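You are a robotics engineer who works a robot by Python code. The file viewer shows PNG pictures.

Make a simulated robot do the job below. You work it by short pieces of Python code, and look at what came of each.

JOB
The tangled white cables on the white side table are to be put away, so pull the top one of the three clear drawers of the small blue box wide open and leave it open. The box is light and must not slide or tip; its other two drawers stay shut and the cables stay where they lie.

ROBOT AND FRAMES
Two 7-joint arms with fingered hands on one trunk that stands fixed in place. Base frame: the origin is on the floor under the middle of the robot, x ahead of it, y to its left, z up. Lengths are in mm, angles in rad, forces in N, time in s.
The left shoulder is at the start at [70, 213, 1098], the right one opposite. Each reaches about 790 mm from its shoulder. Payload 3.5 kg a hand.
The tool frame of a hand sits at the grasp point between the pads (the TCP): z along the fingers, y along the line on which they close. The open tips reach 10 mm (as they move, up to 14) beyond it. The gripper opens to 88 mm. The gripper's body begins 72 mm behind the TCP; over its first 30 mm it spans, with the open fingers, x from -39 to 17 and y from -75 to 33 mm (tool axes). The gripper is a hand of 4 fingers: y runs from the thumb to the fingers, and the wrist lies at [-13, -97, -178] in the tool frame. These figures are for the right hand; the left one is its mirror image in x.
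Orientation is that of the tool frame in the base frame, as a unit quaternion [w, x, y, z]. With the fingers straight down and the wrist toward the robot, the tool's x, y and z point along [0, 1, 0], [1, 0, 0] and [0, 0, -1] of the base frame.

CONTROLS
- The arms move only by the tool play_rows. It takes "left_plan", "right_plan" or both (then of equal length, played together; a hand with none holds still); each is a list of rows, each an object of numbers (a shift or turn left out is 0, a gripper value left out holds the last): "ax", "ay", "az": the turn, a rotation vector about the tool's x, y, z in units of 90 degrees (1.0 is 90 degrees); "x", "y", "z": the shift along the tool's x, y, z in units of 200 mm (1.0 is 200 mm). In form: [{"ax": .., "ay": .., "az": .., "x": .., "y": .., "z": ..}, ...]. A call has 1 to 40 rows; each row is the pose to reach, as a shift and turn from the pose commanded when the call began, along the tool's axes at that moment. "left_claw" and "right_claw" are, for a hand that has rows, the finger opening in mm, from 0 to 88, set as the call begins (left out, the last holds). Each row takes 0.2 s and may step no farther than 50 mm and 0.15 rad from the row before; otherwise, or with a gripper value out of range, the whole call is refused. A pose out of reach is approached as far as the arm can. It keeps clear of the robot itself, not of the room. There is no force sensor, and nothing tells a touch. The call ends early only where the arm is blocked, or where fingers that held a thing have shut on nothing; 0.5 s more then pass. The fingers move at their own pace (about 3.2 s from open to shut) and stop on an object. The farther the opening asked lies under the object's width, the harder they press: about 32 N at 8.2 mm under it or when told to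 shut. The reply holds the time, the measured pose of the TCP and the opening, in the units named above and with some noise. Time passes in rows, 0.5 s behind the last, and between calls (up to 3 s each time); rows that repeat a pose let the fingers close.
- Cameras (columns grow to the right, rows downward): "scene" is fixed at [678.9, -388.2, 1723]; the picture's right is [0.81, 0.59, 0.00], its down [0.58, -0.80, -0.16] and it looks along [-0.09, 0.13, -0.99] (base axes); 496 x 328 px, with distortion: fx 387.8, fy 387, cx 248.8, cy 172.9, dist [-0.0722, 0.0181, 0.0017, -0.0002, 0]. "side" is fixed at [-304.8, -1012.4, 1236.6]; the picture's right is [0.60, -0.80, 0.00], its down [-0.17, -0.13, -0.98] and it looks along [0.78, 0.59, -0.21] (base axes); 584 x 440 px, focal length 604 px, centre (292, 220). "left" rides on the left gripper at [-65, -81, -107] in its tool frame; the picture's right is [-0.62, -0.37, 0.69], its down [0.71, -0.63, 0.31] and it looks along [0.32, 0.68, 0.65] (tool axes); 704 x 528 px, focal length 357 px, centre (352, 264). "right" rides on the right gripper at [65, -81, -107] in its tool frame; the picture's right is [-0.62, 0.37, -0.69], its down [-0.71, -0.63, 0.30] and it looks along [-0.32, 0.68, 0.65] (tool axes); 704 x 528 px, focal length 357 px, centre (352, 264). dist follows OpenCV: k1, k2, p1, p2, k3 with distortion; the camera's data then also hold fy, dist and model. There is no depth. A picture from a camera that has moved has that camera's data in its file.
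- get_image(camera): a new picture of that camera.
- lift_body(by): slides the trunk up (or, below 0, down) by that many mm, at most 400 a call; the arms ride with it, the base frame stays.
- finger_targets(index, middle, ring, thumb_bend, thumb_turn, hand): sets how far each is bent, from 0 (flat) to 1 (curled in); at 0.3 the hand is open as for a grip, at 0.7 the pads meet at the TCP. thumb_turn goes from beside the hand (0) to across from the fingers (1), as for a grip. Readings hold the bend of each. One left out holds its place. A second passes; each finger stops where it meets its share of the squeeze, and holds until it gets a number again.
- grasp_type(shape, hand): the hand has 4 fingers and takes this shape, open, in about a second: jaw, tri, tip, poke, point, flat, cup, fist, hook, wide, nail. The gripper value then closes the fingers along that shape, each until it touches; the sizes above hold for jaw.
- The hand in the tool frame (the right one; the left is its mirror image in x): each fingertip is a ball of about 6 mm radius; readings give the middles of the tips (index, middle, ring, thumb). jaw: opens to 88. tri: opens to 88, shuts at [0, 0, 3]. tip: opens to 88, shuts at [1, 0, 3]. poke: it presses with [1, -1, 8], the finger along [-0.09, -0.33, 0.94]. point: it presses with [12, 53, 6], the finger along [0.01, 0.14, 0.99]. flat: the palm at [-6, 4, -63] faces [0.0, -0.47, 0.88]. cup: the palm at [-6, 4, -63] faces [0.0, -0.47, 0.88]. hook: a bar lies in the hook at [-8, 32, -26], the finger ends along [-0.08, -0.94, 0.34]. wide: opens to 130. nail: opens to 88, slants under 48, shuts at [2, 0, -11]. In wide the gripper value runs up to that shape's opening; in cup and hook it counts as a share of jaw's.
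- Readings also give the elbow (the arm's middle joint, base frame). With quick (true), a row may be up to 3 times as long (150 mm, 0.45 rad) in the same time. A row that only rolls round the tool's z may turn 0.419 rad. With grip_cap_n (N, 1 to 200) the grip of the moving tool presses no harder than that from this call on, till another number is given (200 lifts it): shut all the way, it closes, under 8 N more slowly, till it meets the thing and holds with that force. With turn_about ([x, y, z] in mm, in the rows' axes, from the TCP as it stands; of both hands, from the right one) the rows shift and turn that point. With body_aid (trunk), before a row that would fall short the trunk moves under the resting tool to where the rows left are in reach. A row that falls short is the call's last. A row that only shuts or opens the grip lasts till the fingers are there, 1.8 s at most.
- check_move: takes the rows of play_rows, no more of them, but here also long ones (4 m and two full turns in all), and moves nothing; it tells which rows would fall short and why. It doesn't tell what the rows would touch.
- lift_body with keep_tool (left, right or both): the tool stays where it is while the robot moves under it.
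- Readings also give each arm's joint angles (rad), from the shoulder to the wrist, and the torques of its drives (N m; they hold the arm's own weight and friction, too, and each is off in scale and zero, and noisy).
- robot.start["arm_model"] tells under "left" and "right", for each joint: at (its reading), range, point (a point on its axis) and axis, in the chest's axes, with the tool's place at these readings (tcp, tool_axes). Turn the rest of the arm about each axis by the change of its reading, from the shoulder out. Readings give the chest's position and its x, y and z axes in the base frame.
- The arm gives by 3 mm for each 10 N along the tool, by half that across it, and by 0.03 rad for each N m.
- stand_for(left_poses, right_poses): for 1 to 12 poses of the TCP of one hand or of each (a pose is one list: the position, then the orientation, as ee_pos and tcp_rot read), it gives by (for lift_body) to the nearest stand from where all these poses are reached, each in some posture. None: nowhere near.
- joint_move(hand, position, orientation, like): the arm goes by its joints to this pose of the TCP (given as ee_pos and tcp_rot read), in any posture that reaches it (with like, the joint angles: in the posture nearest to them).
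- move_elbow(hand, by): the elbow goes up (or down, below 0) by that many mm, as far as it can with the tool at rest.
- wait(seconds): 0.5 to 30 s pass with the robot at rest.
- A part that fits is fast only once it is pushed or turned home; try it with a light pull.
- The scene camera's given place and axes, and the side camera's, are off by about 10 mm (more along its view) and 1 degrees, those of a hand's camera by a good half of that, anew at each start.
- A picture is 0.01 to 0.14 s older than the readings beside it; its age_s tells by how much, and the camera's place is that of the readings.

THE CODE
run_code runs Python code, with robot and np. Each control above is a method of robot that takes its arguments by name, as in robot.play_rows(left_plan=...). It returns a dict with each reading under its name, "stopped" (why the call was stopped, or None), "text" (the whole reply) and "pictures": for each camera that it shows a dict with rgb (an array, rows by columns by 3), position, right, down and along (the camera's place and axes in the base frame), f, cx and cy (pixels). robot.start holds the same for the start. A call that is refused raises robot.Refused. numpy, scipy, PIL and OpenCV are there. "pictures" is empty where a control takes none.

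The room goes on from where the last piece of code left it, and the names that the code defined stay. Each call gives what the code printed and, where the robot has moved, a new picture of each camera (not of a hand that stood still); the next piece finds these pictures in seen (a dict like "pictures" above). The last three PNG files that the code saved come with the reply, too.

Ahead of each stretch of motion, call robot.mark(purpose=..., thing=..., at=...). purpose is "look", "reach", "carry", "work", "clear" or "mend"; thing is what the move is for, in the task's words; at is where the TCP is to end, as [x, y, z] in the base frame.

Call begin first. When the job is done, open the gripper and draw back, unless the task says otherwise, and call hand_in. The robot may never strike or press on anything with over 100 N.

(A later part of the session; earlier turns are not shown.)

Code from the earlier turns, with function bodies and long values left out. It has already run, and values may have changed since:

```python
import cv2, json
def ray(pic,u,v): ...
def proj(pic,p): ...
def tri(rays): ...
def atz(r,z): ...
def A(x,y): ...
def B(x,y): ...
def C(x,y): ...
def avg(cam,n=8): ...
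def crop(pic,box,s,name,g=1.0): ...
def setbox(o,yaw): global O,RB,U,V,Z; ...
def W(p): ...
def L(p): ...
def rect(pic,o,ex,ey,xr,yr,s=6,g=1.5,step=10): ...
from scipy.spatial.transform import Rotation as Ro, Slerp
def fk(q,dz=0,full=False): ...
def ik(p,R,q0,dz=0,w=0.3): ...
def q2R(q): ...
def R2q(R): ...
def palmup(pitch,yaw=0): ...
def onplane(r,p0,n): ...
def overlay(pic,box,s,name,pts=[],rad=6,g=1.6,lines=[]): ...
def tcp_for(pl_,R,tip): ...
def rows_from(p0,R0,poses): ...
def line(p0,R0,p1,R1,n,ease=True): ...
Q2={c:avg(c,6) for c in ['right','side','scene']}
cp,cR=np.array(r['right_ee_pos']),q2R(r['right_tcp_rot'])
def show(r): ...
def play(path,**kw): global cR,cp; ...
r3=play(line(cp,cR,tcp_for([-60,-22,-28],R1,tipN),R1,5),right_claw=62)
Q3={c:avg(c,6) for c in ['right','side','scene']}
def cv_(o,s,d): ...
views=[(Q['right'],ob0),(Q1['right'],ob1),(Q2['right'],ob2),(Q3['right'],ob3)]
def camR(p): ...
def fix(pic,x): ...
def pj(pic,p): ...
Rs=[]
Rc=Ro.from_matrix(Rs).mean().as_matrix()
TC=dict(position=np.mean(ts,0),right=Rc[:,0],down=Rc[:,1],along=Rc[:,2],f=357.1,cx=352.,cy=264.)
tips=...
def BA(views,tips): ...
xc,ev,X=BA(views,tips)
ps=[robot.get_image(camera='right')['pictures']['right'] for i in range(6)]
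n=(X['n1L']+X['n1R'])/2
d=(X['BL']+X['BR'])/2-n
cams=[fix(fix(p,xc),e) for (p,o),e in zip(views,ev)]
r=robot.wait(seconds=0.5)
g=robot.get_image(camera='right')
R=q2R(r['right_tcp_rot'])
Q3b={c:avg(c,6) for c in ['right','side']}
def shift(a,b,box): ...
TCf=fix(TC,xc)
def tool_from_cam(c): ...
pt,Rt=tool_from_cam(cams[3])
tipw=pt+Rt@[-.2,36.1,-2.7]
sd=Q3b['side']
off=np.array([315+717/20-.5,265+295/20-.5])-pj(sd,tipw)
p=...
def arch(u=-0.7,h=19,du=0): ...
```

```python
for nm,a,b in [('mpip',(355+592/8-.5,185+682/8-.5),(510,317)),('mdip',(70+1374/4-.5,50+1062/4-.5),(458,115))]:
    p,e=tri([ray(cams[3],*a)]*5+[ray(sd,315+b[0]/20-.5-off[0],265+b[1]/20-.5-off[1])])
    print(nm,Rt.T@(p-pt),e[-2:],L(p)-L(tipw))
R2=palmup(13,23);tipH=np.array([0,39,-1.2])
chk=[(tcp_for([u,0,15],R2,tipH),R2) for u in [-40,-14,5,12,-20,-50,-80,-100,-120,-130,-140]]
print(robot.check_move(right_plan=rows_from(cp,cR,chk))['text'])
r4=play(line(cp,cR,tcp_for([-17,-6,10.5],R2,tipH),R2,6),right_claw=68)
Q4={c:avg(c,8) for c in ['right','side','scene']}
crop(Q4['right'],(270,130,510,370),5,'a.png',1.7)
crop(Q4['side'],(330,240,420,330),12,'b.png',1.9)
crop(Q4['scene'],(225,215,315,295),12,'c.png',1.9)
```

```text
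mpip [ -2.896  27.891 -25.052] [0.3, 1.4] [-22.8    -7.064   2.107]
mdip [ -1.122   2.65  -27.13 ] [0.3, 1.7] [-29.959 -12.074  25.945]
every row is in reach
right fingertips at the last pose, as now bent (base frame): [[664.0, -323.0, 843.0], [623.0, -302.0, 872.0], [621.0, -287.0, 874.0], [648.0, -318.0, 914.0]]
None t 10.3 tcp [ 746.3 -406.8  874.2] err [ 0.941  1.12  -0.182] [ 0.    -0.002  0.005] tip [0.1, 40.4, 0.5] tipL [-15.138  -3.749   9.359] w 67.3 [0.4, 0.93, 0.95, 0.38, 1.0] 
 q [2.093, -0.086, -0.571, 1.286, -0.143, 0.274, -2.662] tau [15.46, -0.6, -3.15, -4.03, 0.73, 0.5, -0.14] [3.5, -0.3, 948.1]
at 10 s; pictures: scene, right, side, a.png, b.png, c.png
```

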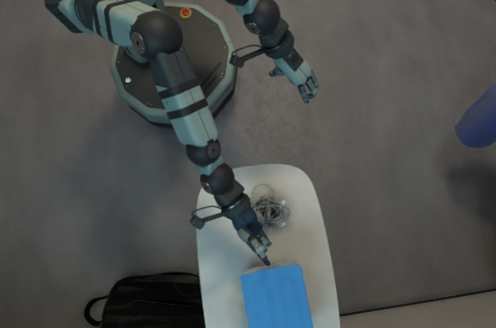

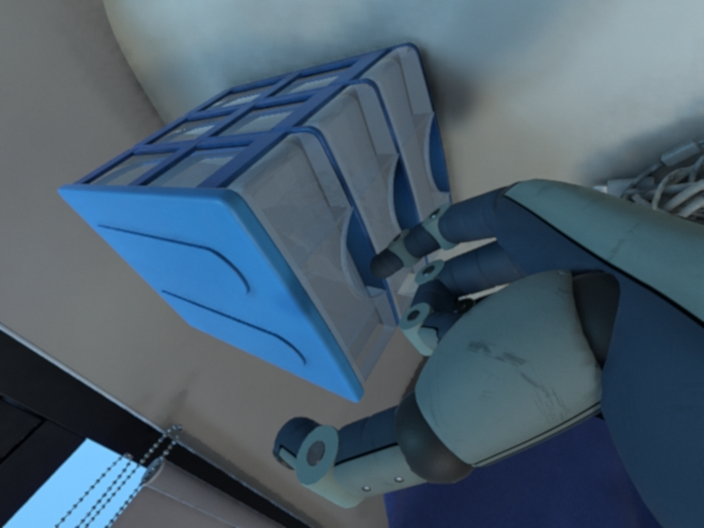

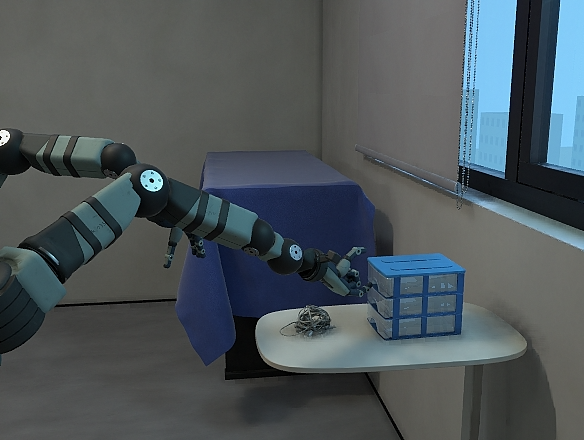

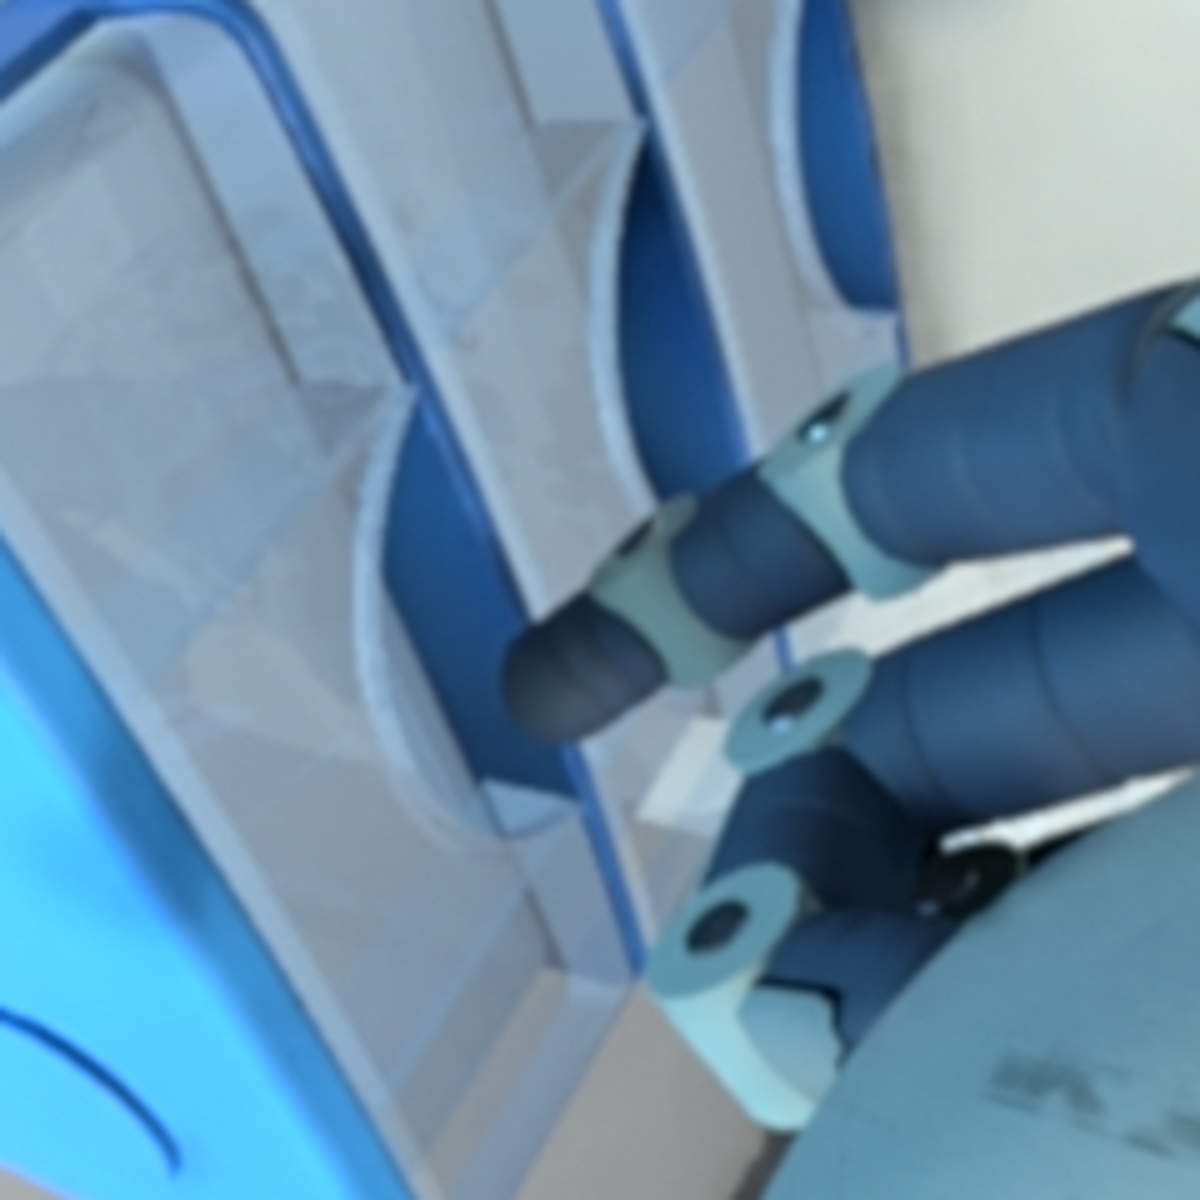

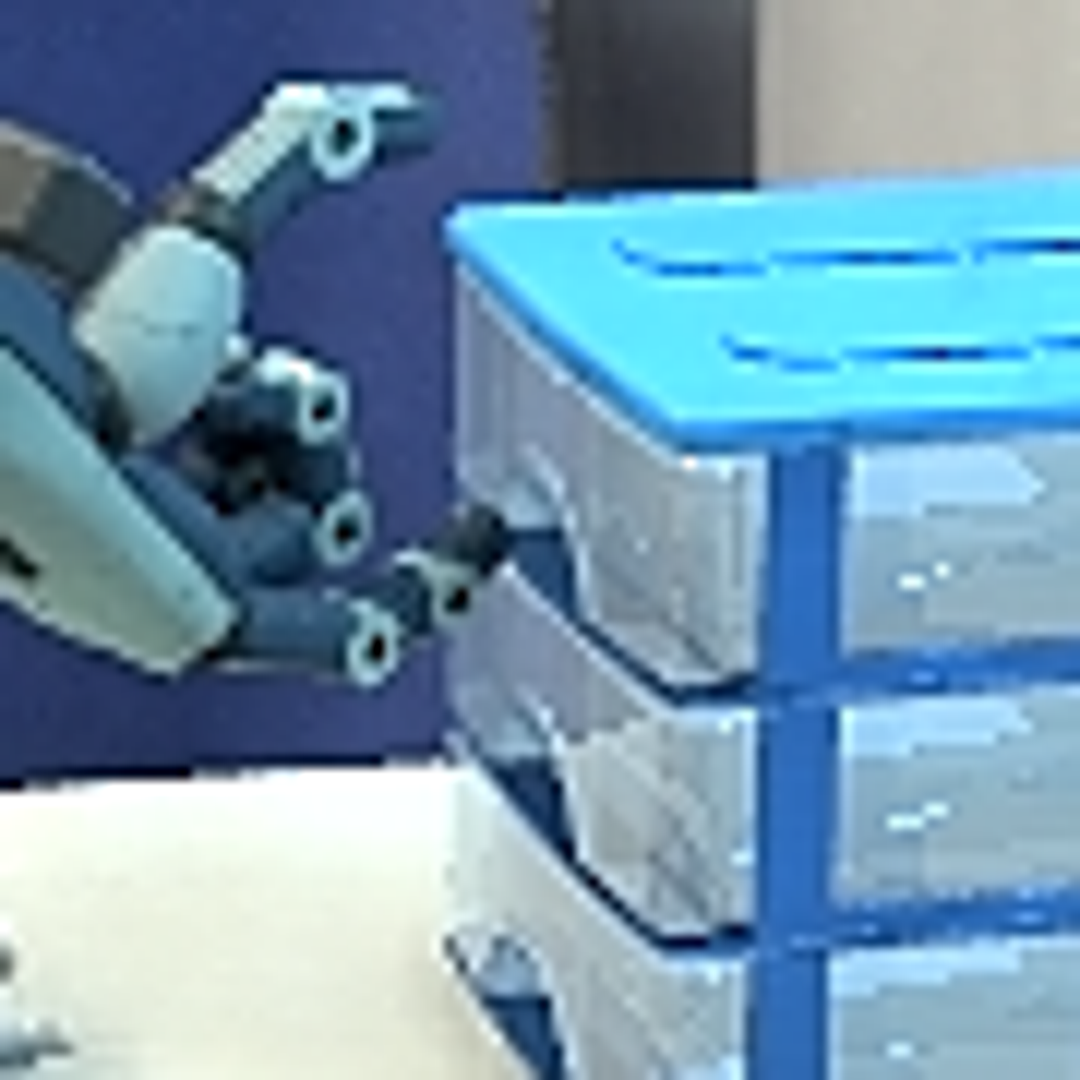

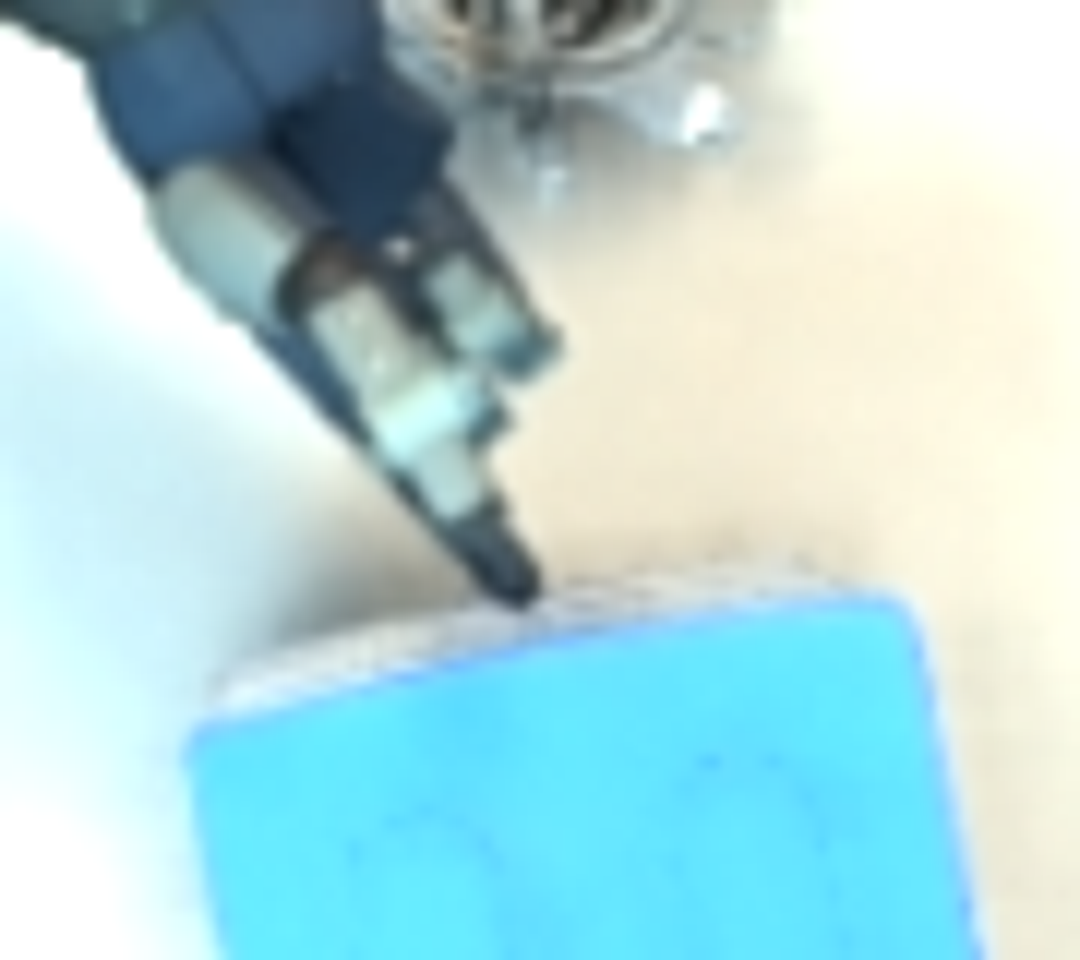

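```python
ob4=cv_((270,130),5,dict(n1R=(415,390),n2R=(645,124),n1L=(577,797),n3L=(893,313),w1=(300,383),w2=(535,124)))
ob4.update(BR=(57,190),FL=(356,402))
views.append((Q4['right'],ob4))
tip4=np.array(r4['right_fingertips'][0]);uv4=(270+562/5-.5,130+682/5-.5)
tips.append((tip4,uv4,1))
xc,ev,X=BA(views,tips)
cams=[fix(fix(p,xc),e) for (p,o),e in zip(views,ev)];TCf=fix(TC,xc)
for k in ['n1L','n1R','n2L','n2R','w1','FL']: print(k,L(X[k]))
pt,Rt=tool_from_cam(cams[4]);print('tip by cam',L(pt+Rt@tip4))
sd=Q4['side']
for off in [(-.6,-2.5),(0,-2.5)]:
    p,e=tri([ray(cams[4],*uv4)]*3+[ray(sd,330+482/12-.5-off[0],240+535/12-.5-off[1])]);print(L(p),e)
    for a,b in [((637,541),(456,598)),((828,416),(373,645))]:
        p2,e=tri([ray(cams[4],270+a[0]/5-.5,130+a[1]/5-.5)]*3+[ray(sd,330+b[0]/12-.5-off[0],240+b[1]/12-.5-off[1])]);print('   ',L(p2),L(p2-6.5*Rt[:,0]),e)
sc=Q4['scene']
def SC(x,y,z): return L(atz(ray(sc,225+x/12-.5,215+y/12-.5),O[2]+z))
print('scene tip',SC(514,582,9.5),'lid front',SC(535,640,45),'sides',SC(205,850,46),SC(945,750,46))
overlay(cams[4],(270,130,510,370),5,'a.png',[W([5,1,16])],lines=[arch(-2.3,20),[W([0,26,0]),W([12,26,0]),W([12,-26,0]),W([0,-26,0])]])
rect(cams[4],O,-V,Z,(-45,45),(-15,55),s=12,g=1.9,step=5).save('b.png')
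print(L(cams[4]['position']))
```

```text
cam [-2.745  2.765 19.342  0.004  0.002 -0.005] [0.694 0.496 1.383 0.003 0.004 0.006] rms 0.5633445837810035 2.4177681387401804
[array([-1.7,  0.5]), array([ 0.7, -0.8]), array([0.4, 1.2]), array([-1.4,  0.7]), array([0.6, 0.9]), array([ 1.3, -3.2]), array([ 0.8, -1.8])]
n1L [-1.117 24.714  1.026]
n1R [ -0.537 -25.935  -0.104]
n2L [ -0.363  25.287 -44.24 ]
n2R [ -0.894 -26.137 -44.157]
w1 [  9.333 -28.045   2.383]
FL [ 3.036 64.349 48.179]
tip by cam [-14.39   -3.614   9.432]
[-11.126   0.275   7.398] [0.4, 0.4, 0.4, 1.1]
    [-19.433 -12.139   0.926] [-22.002  -6.169   0.934] [0.2, 0.2, 0.2, 0.6]
    [-38.261 -24.481  -2.043] [-40.83  -18.51   -2.035] [0.2, 0.2, 0.2, 0.5]
[-12.395  -1.051   8.403] [0.1, 0.1, 0.1, 0.4]
    [-20.427 -13.055   1.766] [-22.996  -7.085   1.774] [0.1, 0.1, 0.1, 0.2]
    [-38.929 -25.001  -1.455] [-41.498 -19.031  -1.447] [0.1, 0.1, 0.1, 0.3]
scene tip [-18.606 -10.616   9.5  ] lid front [-10.551 -10.252  45.   ] sides [ 12.945 -75.59   46.   ] [23.735 57.165 46.   ]
[ -97.218 -103.202   97.472]
at 10 s; pictures: a.png, b.png
```

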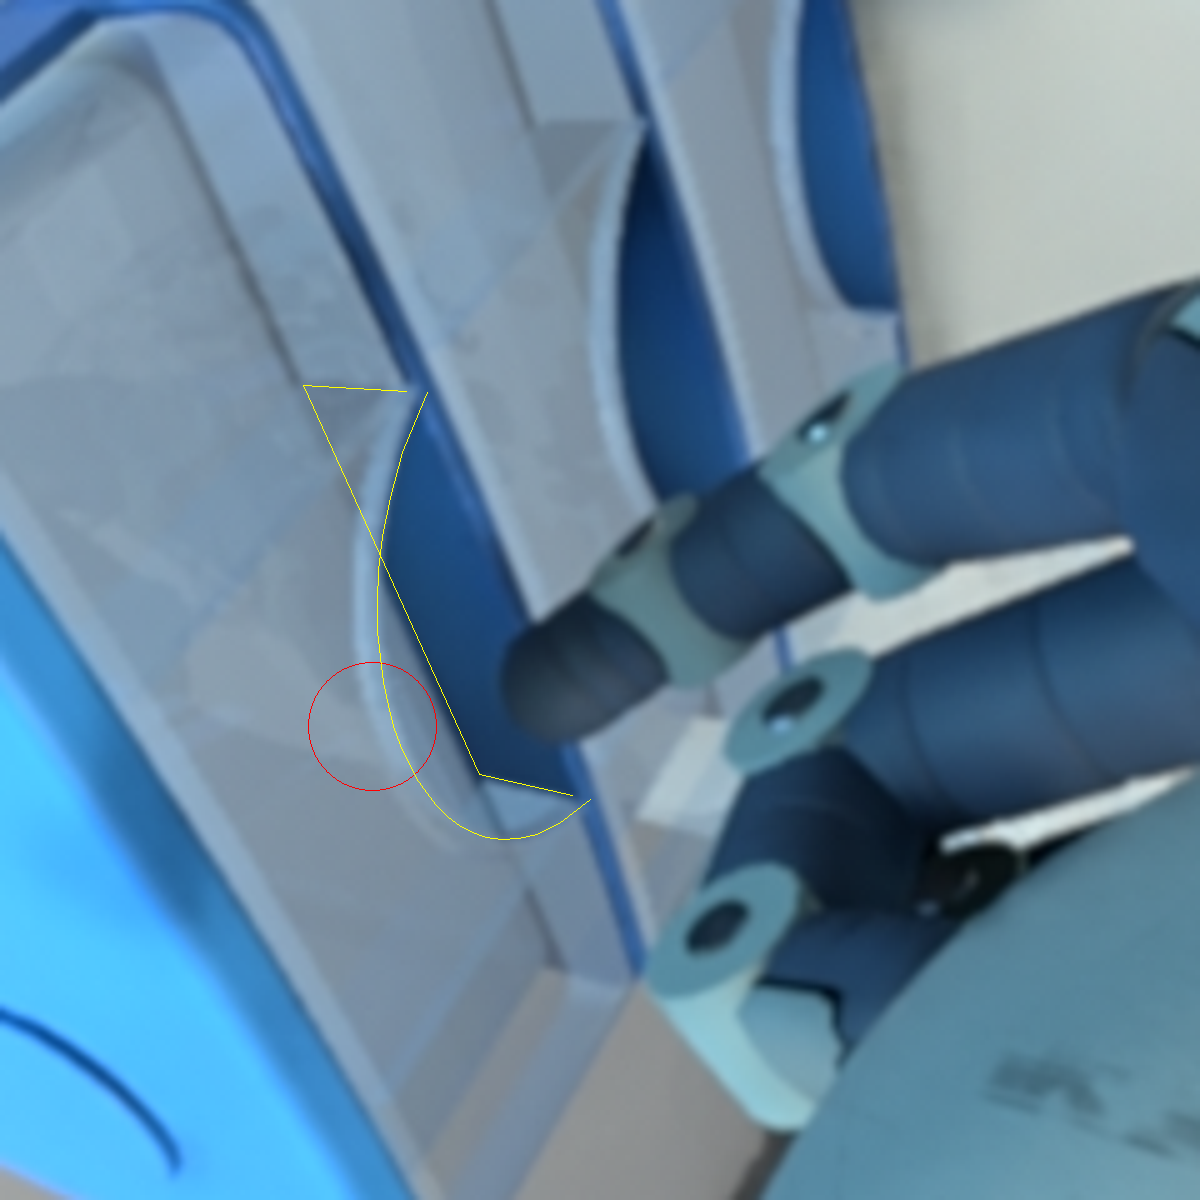

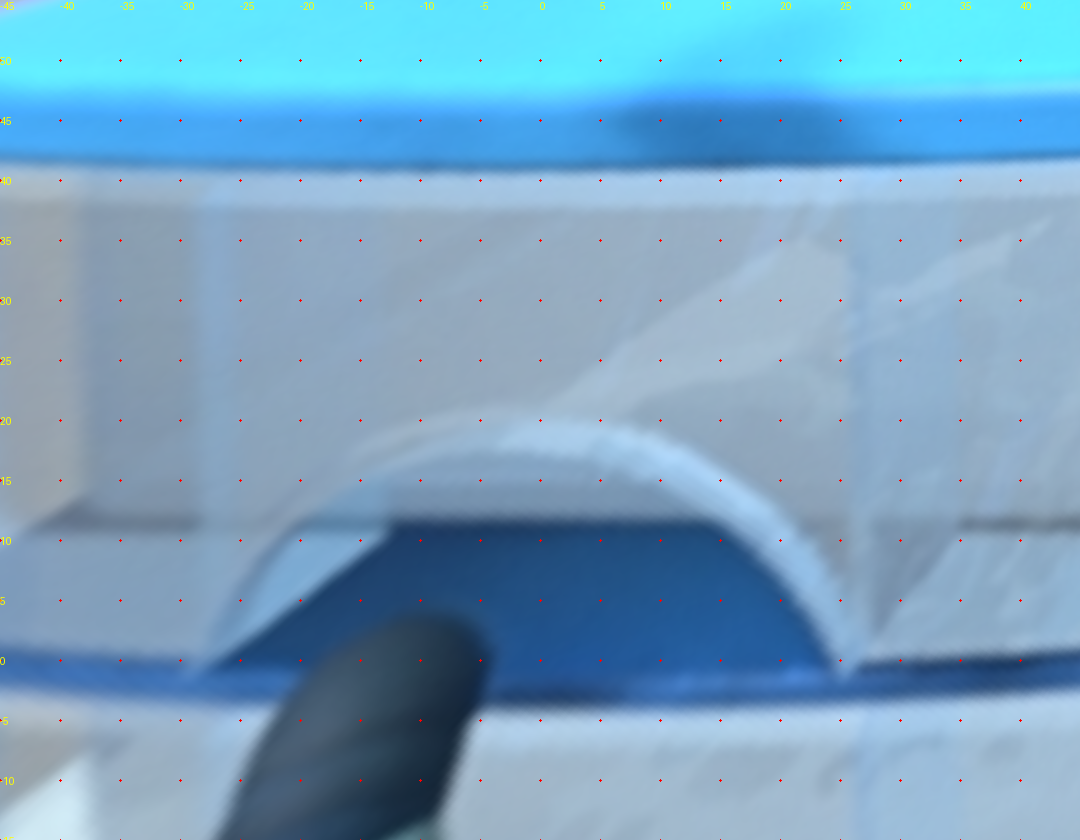

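```python
tipH=tip4.copy()
bias=np.array([-12.6,-1.8,8.3])-L(cp+cR@tipH);print(bias)
def hp(u,v,z,pitch,yaw=23):
    R=palmup(pitch,yaw);return tcp_for(np.array([u,v,z])-bias,R,tipH),R
ins=[hp(-10,-1,9.4,14),hp(-6.5,0,10.6,15.3),hp(-3,1,11.7,16.7),hp(0,1.7,12.6,18),hp(2.2,2.2,13.7,19.4),hp(3.7,2.4,15,20.8),hp(4.6,2.5,16.1,22)]
txt=robot.check_move(right_plan=rows_from(cp,cR,ins+[hp(u,2.5,16,22) for u in [-20,-50,-80,-100,-120,-130,-140]]))['text'];print(txt)
if txt.startswith('every'):
    r5=play(ins)
    Q5={c:avg(c,8) for c in ['right','side','scene']}
    def boxmove(Qn): print('box shift px side',shift(Q3['side'],Qn['side'],(395,250,470,342)),'scene',shift(Q3['scene'],Qn['scene'],(235,278,320,327)))
    boxmove(Q4);boxmove(Q5)
    crop(Q5['right'],(270,130,510,370),5,'a.png',1.7)
    crop(Q5['side'],(330,240,420,330),12,'b.png',1.9)
```

```text
[ 2.546  3.522 -1.218]
every row is in reach
right fingertips at the last pose, as now bent (base frame): [[663.0, -323.0, 843.0], [615.0, -298.0, 867.0], [612.0, -283.0, 868.0], [634.0, -313.0, 917.0]]
None t 12.0 tcp [ 757.8 -413.3  878.9] err [ 2.454  0.938 -1.301] [-0.005  0.002  0.003] tip [0.1, 40.4, 0.5] tipL [ 3.301  1.155 16.009] w 67.3 [0.4, 0.93, 0.95, 0.38, 1.0] 
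 q [2.019, -0.075, -0.559, 1.239, -0.028, 0.429, -2.618] tau [15.95, -1.18, -3.86, -3.97, 0.95, 0.69, -0.16] [3.6, -0.4, 948.1]
box shift px side [0.006 0.008] scene [0.019 0.614]
box shift px side [0.103 0.014] scene [0.103 0.913]
at 12 s; pictures: scene, right, side, a.png, b.png
```

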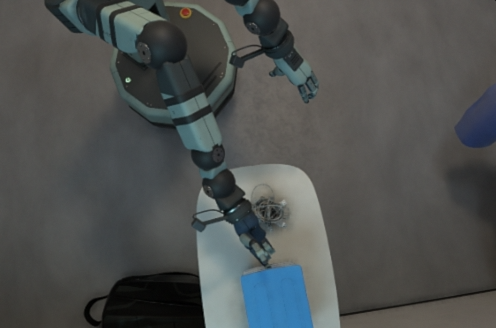

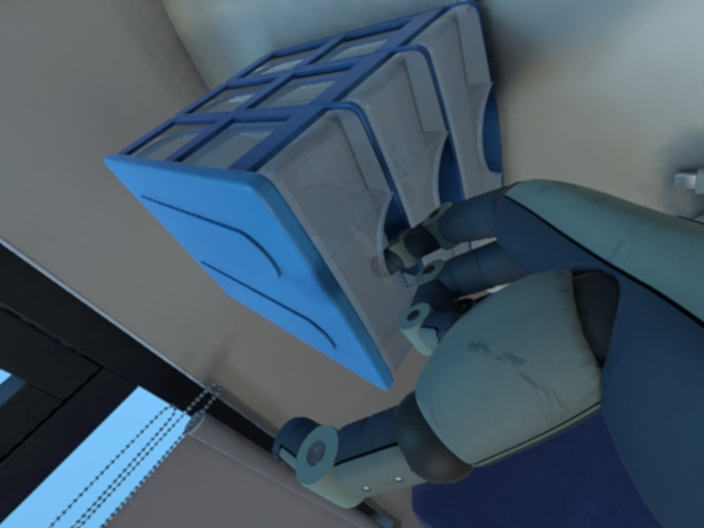

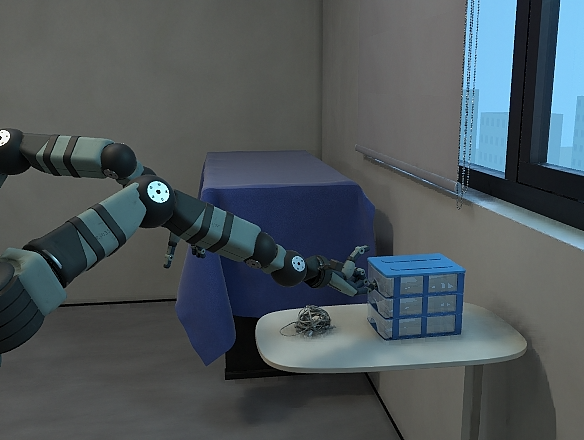

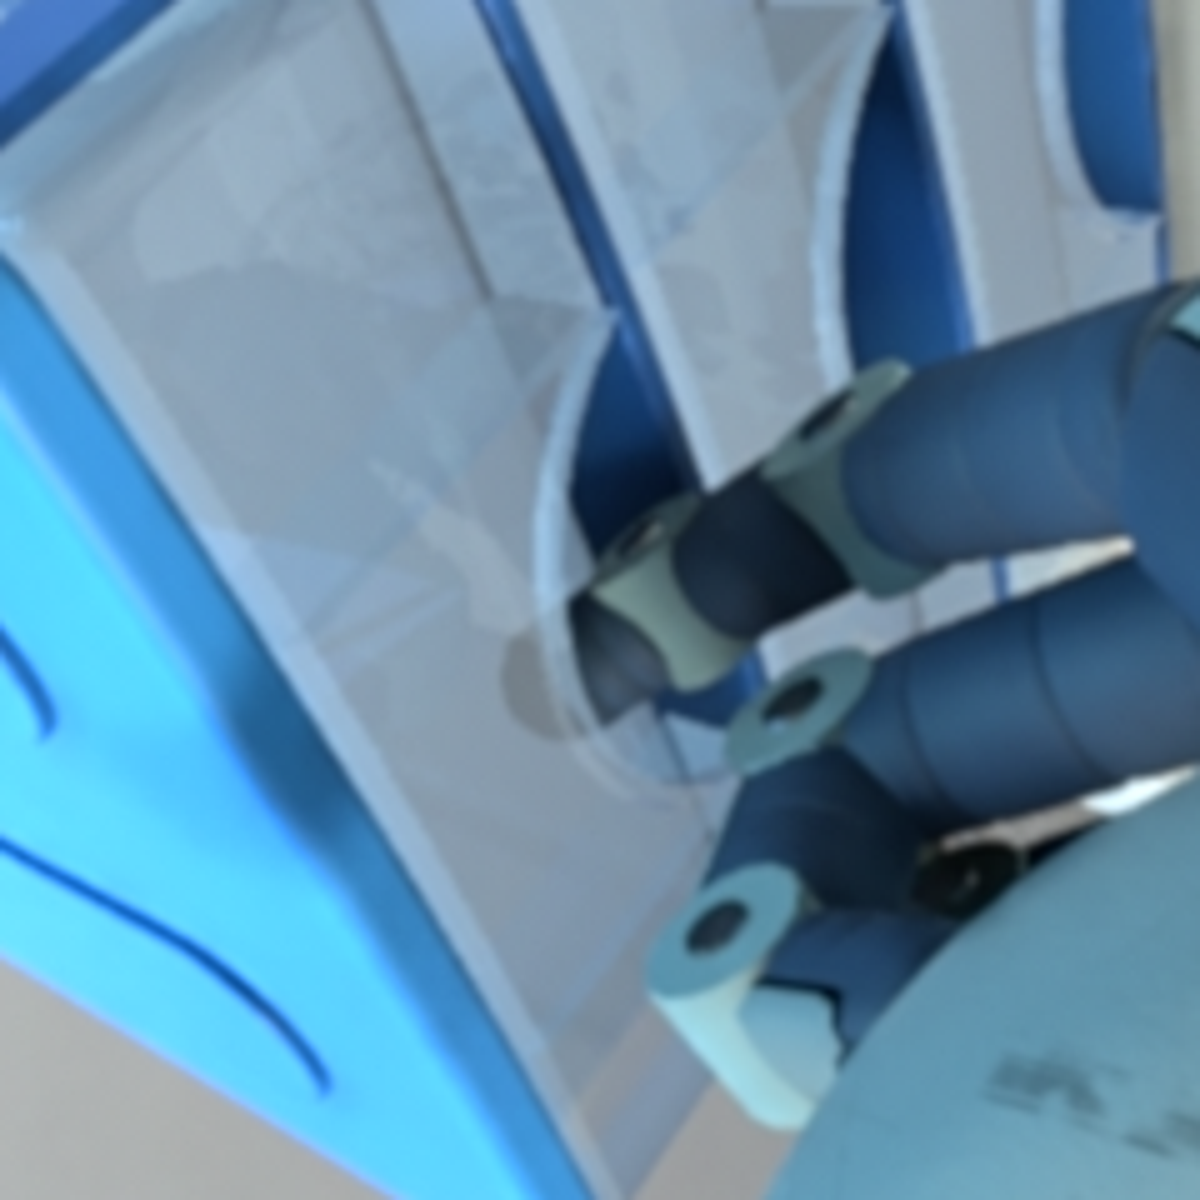

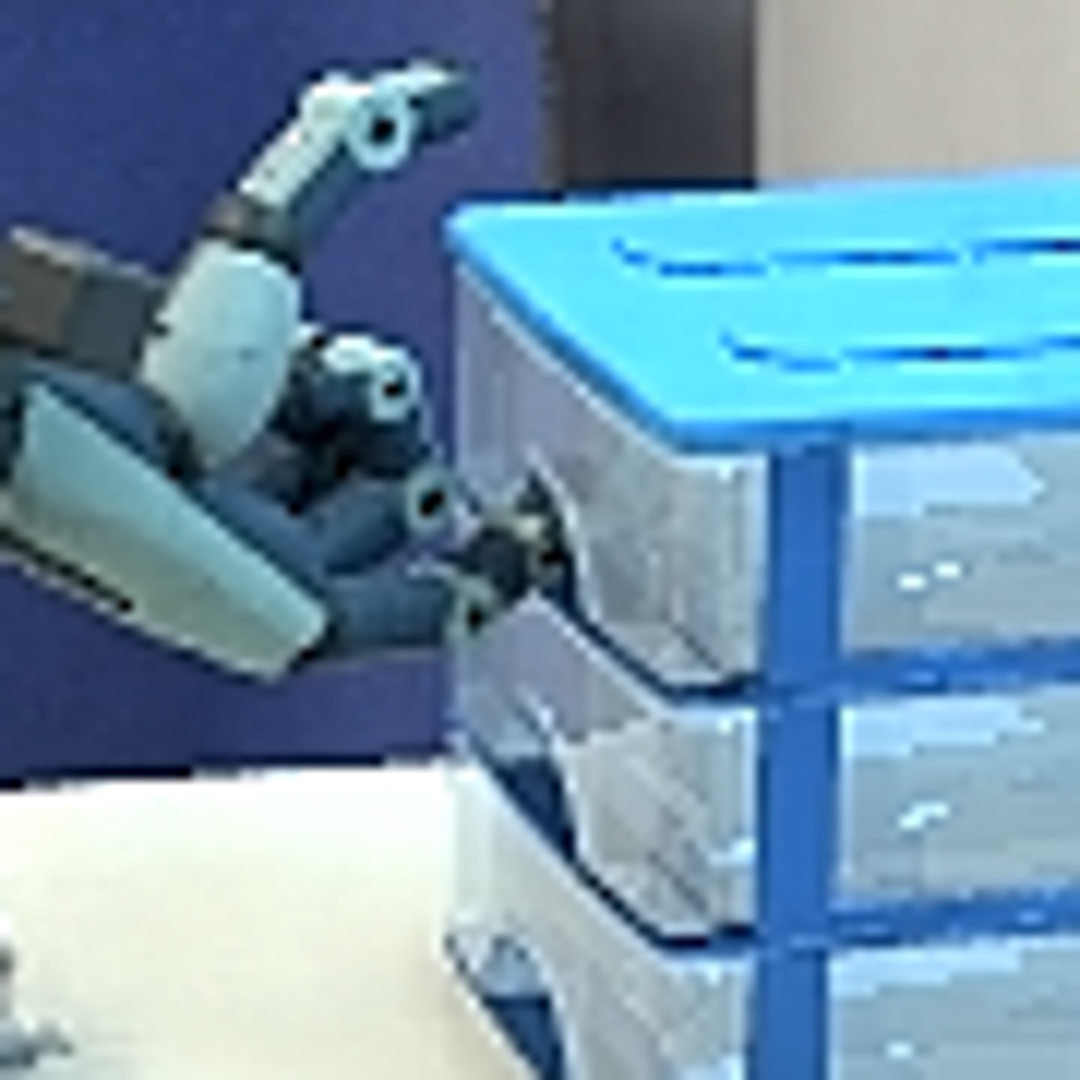

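```python
robot.mark(purpose='work',thing='top drawer of the blue box',at=[float(x) for x in hp(-120,2,18,22)[0]])
r6=play([hp(4.0,2.3,17.6,22),hp(2.5,2,18.1,22)]+[hp(u,2,18.1,22) for u in [0,-3,-7,-11,-15,-18]])
Q6={c:avg(c,8) for c in ['right','side','scene']}
def boxmove(Qn): print('box shift px side',shift(Q3['side'],Qn['side'],(440,250,470,275)),shift(Q3['side'],Qn['side'],(452,300,470,342)),shift(Q3['side'],Qn['side'],(380,320,420,345)))
boxmove(Q5);boxmove(Q6)
crop(Q6['right'],(270,130,510,370),5,'a.png',1.7)
crop(Q6['side'],(330,240,420,330),12,'b.png',1.9)
```

```text
None t 13.8 tcp [ 737.1 -398.3  882.4] err [-1.065  1.247  0.199] [ 0.001 -0.001  0.004] tip [0.1, 40.4, 0.5] tipL [-22.192  -1.218  19.523] w 67.5 [0.4, 0.93, 0.95, 0.38, 1.0] 
 q [2.075, -0.131, -0.541, 1.374, -0.007, 0.49, -2.597] tau [16.4, -1.23, -3.97, -4.27, 0.92, 0.81, -0.11] [3.7, -0.3, 948.1]
box shift px side [0.142 0.07 ] [ 0.099 -0.032] [0.06  0.072]
box shift px side [ 0.365 -0.004] [ 0.183 -0.005] [ 0.247 -0.183]
at 14 s; pictures: scene, right, side, a.png, b.png
```

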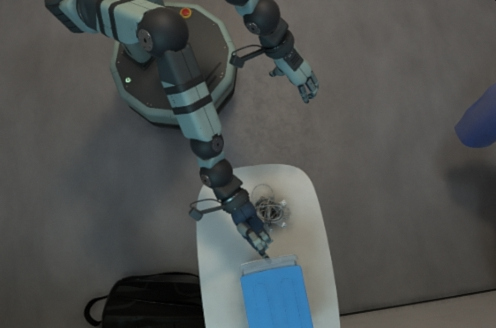

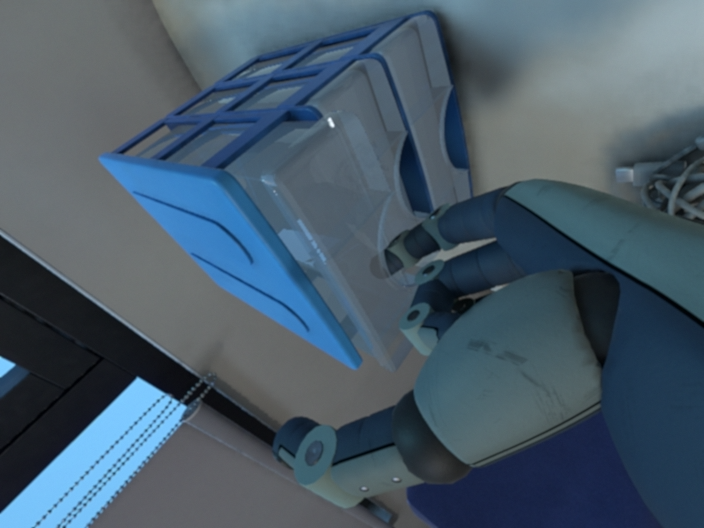

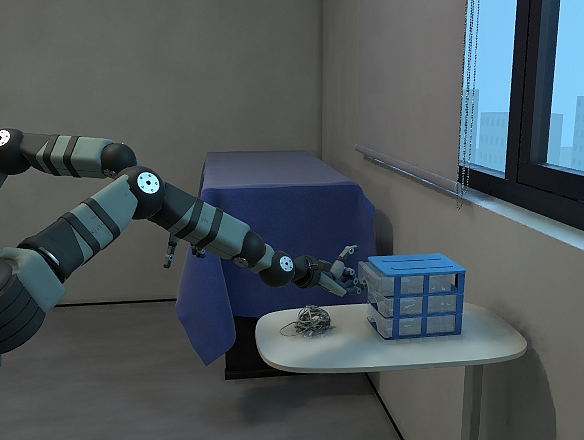

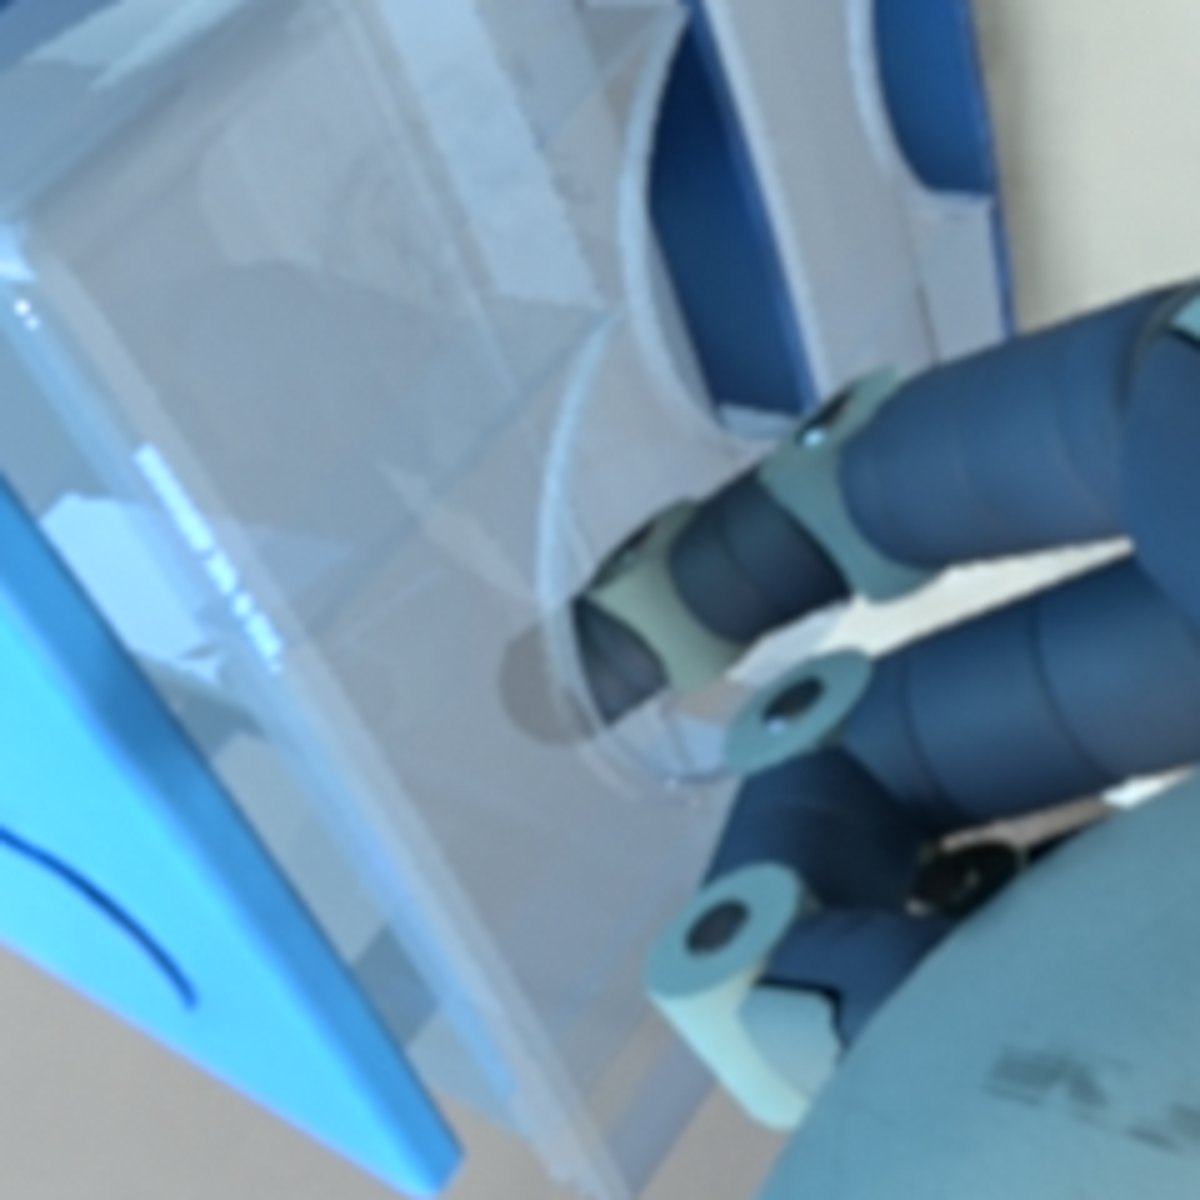

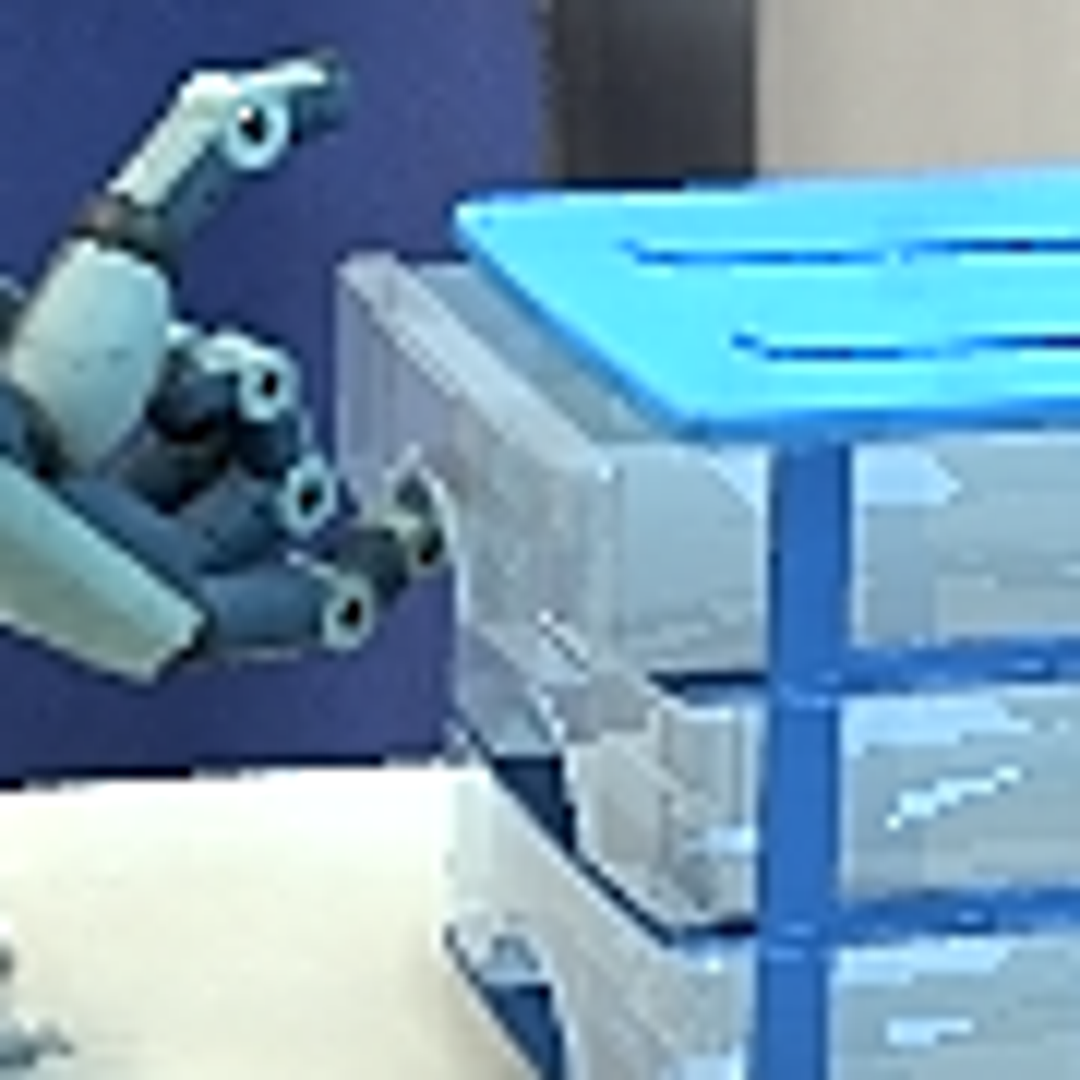

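```python
def blue(p):
    a=p['rgb'].astype(np.float32);return a
def edges(Qn):
    a=Qn['side']['rgb'].astype(float);g=a[...,2]-a[...,0]
    # sub-pixel top (far) edge of the lid, front and back part; bottom edge of the base
    def e(x0,x1,y0,y1):
        s=g[y0:y1,x0:x1];lo=s[0].mean();hi=s[-1].mean();return y1-((s-lo)/(hi-lo)).sum(0).mean()
    def ex(x0,x1,y0,y1):
        s=g[y0:y1,x0:x1];lo=s[:,0].mean();hi=s[:,-1].mean();return x1-((s-lo)/(hi-lo)).sum(1).mean()
    return np.array([e(394,410,251,259),e(422,438,250,257),ex(461,468,278,290),ex(458,466,318,330)])
e0=edges(Q3)
for q_ in [Q2,Q4,Q5,Q6]: print(edges(q_)-e0)
crop(Q4['side'],(350,245,475,350),9,'a.png',1.7)
crop(Q6['side'],(350,245,475,350),9,'b.png',1.7)
crop(Q6['right'],(90,0,480,260),3,'c.png',1.7)
```

```text
[-0.007  0.002  0.001 -0.019]
[-0.005 -0.001 -0.003 -0.026]
[-0.007  0.006  0.068  0.06 ]
[-0.326 -0.069  0.417  0.05 ]
at 14 s; pictures: a.png, b.png, c.png
```

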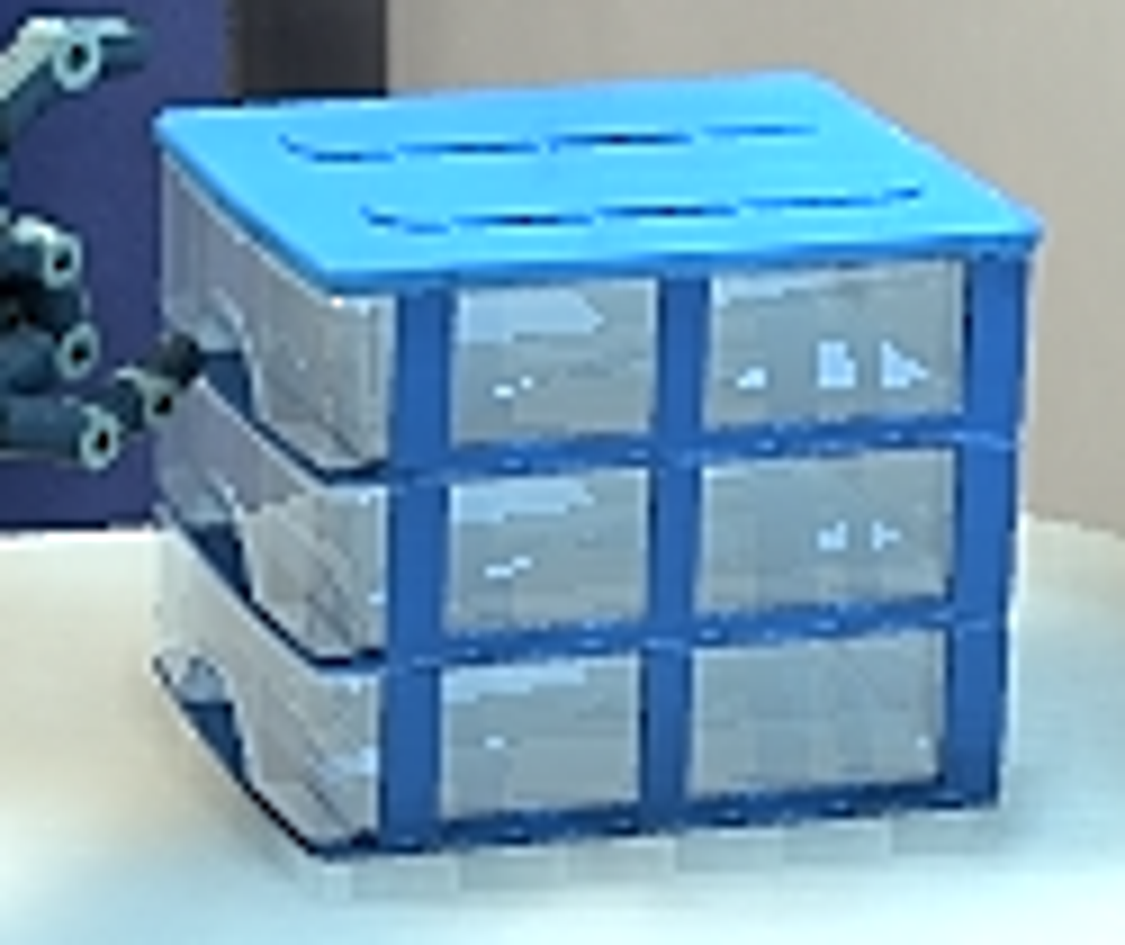

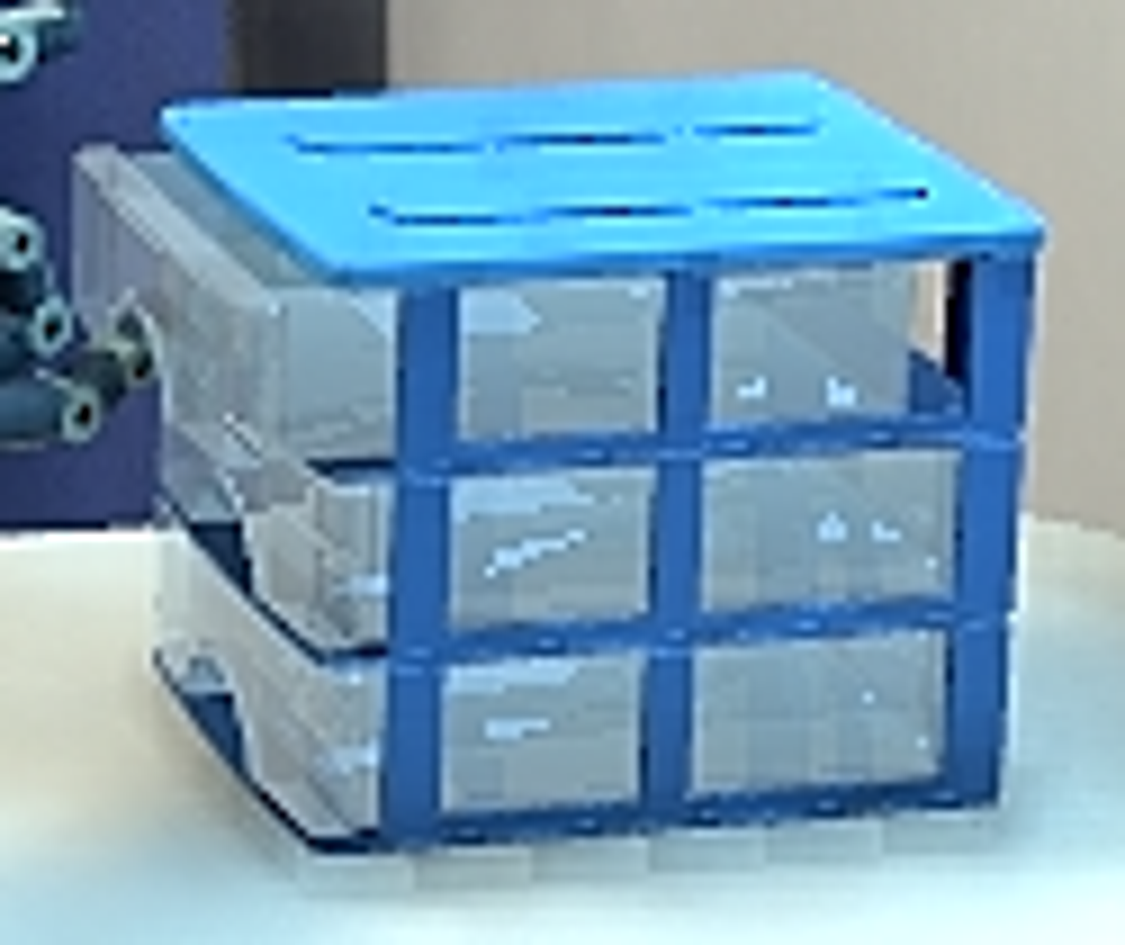

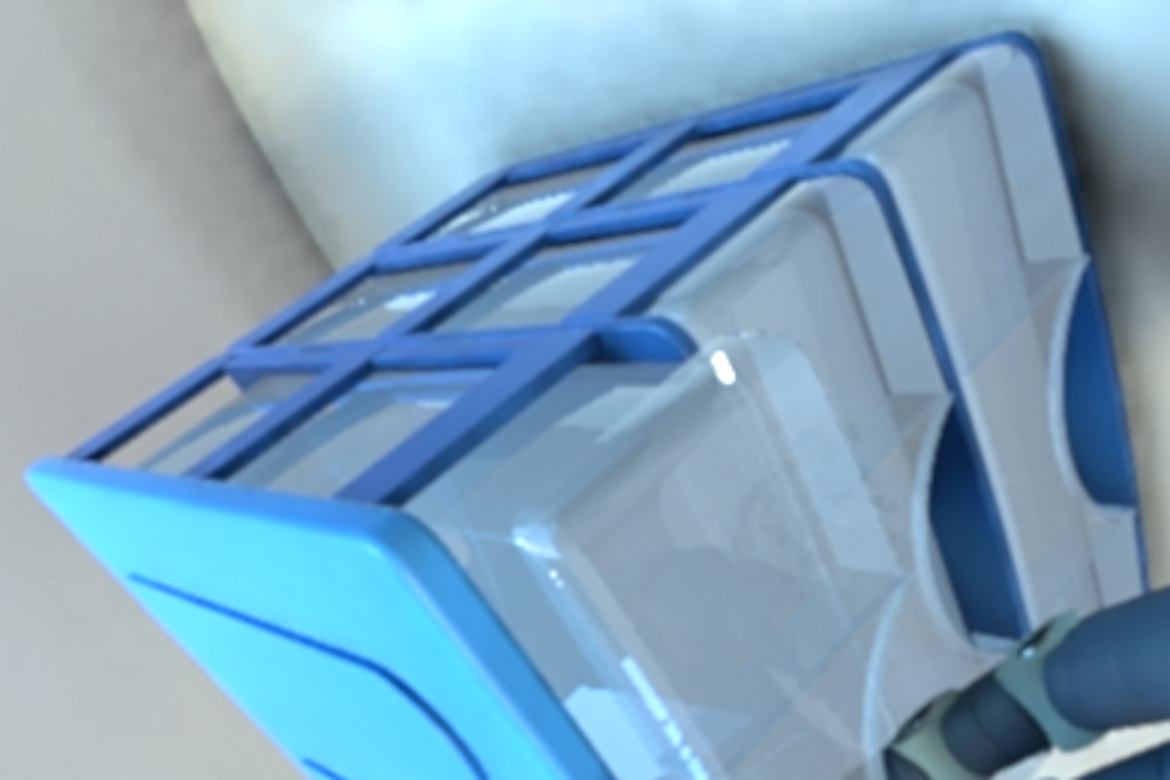

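```python
r7=play([hp(-20,2,17,22)]+[hp(u,2,16.3,22) for u in [-24,-30,-38,-46,-54,-62,-70,-77,-82,-85]])
Q7={c:avg(c,8) for c in ['right','side','scene']}
def edges(Qn):
    a=Qn['side']['rgb'].astype(float);g=a[...,2]-a[...,0]
    def e(x0,x1,y0,y1):
        s=g[y0:y1,x0:x1];lo=s[0].mean();hi=s[-1].mean();return y1-((s-lo)/(hi-lo)).sum(0).mean()
    def ex(x0,x1,y0,y1):
        s=g[y0:y1,x0:x1];lo=s[:,0].mean();hi=s[:,-1].mean();return x1-((s-lo)/(hi-lo)).sum(1).mean()
    return np.array([e(394,410,251,259),e(422,438,250,257),ex(461,468,278,290),ex(458,466,318,330)])
print(edges(Q7)-e0);boxmove(Q7)
crop(Q7['right'],(270,130,510,370),5,'a.png',1.7)
crop(Q7['side'],(275,235,475,350),6,'b.png',1.7)
crop(Q7['scene'],(200,170,340,328),7,'c.png',1.5)
```

```text
None t 16.5 tcp [ 688.4 -354.7  879.2] err [ 0.182  0.19  -1.201] [-0.002 -0.002  0.004] tip [0.6, 39.1, 0.0] tipL [-88.134  -2.037  17.375] w 67.0 [0.41, 0.93, 0.95, 0.38, 1.0] 
 q [2.217, -0.243, -0.417, 1.681, 0.117, 0.62, -2.552] tau [13.9, 0.67, -3.86, -3.92, 0.8, 0.66, -0.11] [3.4, -0.2, 948.0]
[ 0.043  0.016 -0.837 -0.868]
box shift px side [-0.912  0.194] [-0.917  0.069] [-0.828  0.16 ]
at 16 s; pictures: scene, right, side, a.png, b.png, c.png
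```

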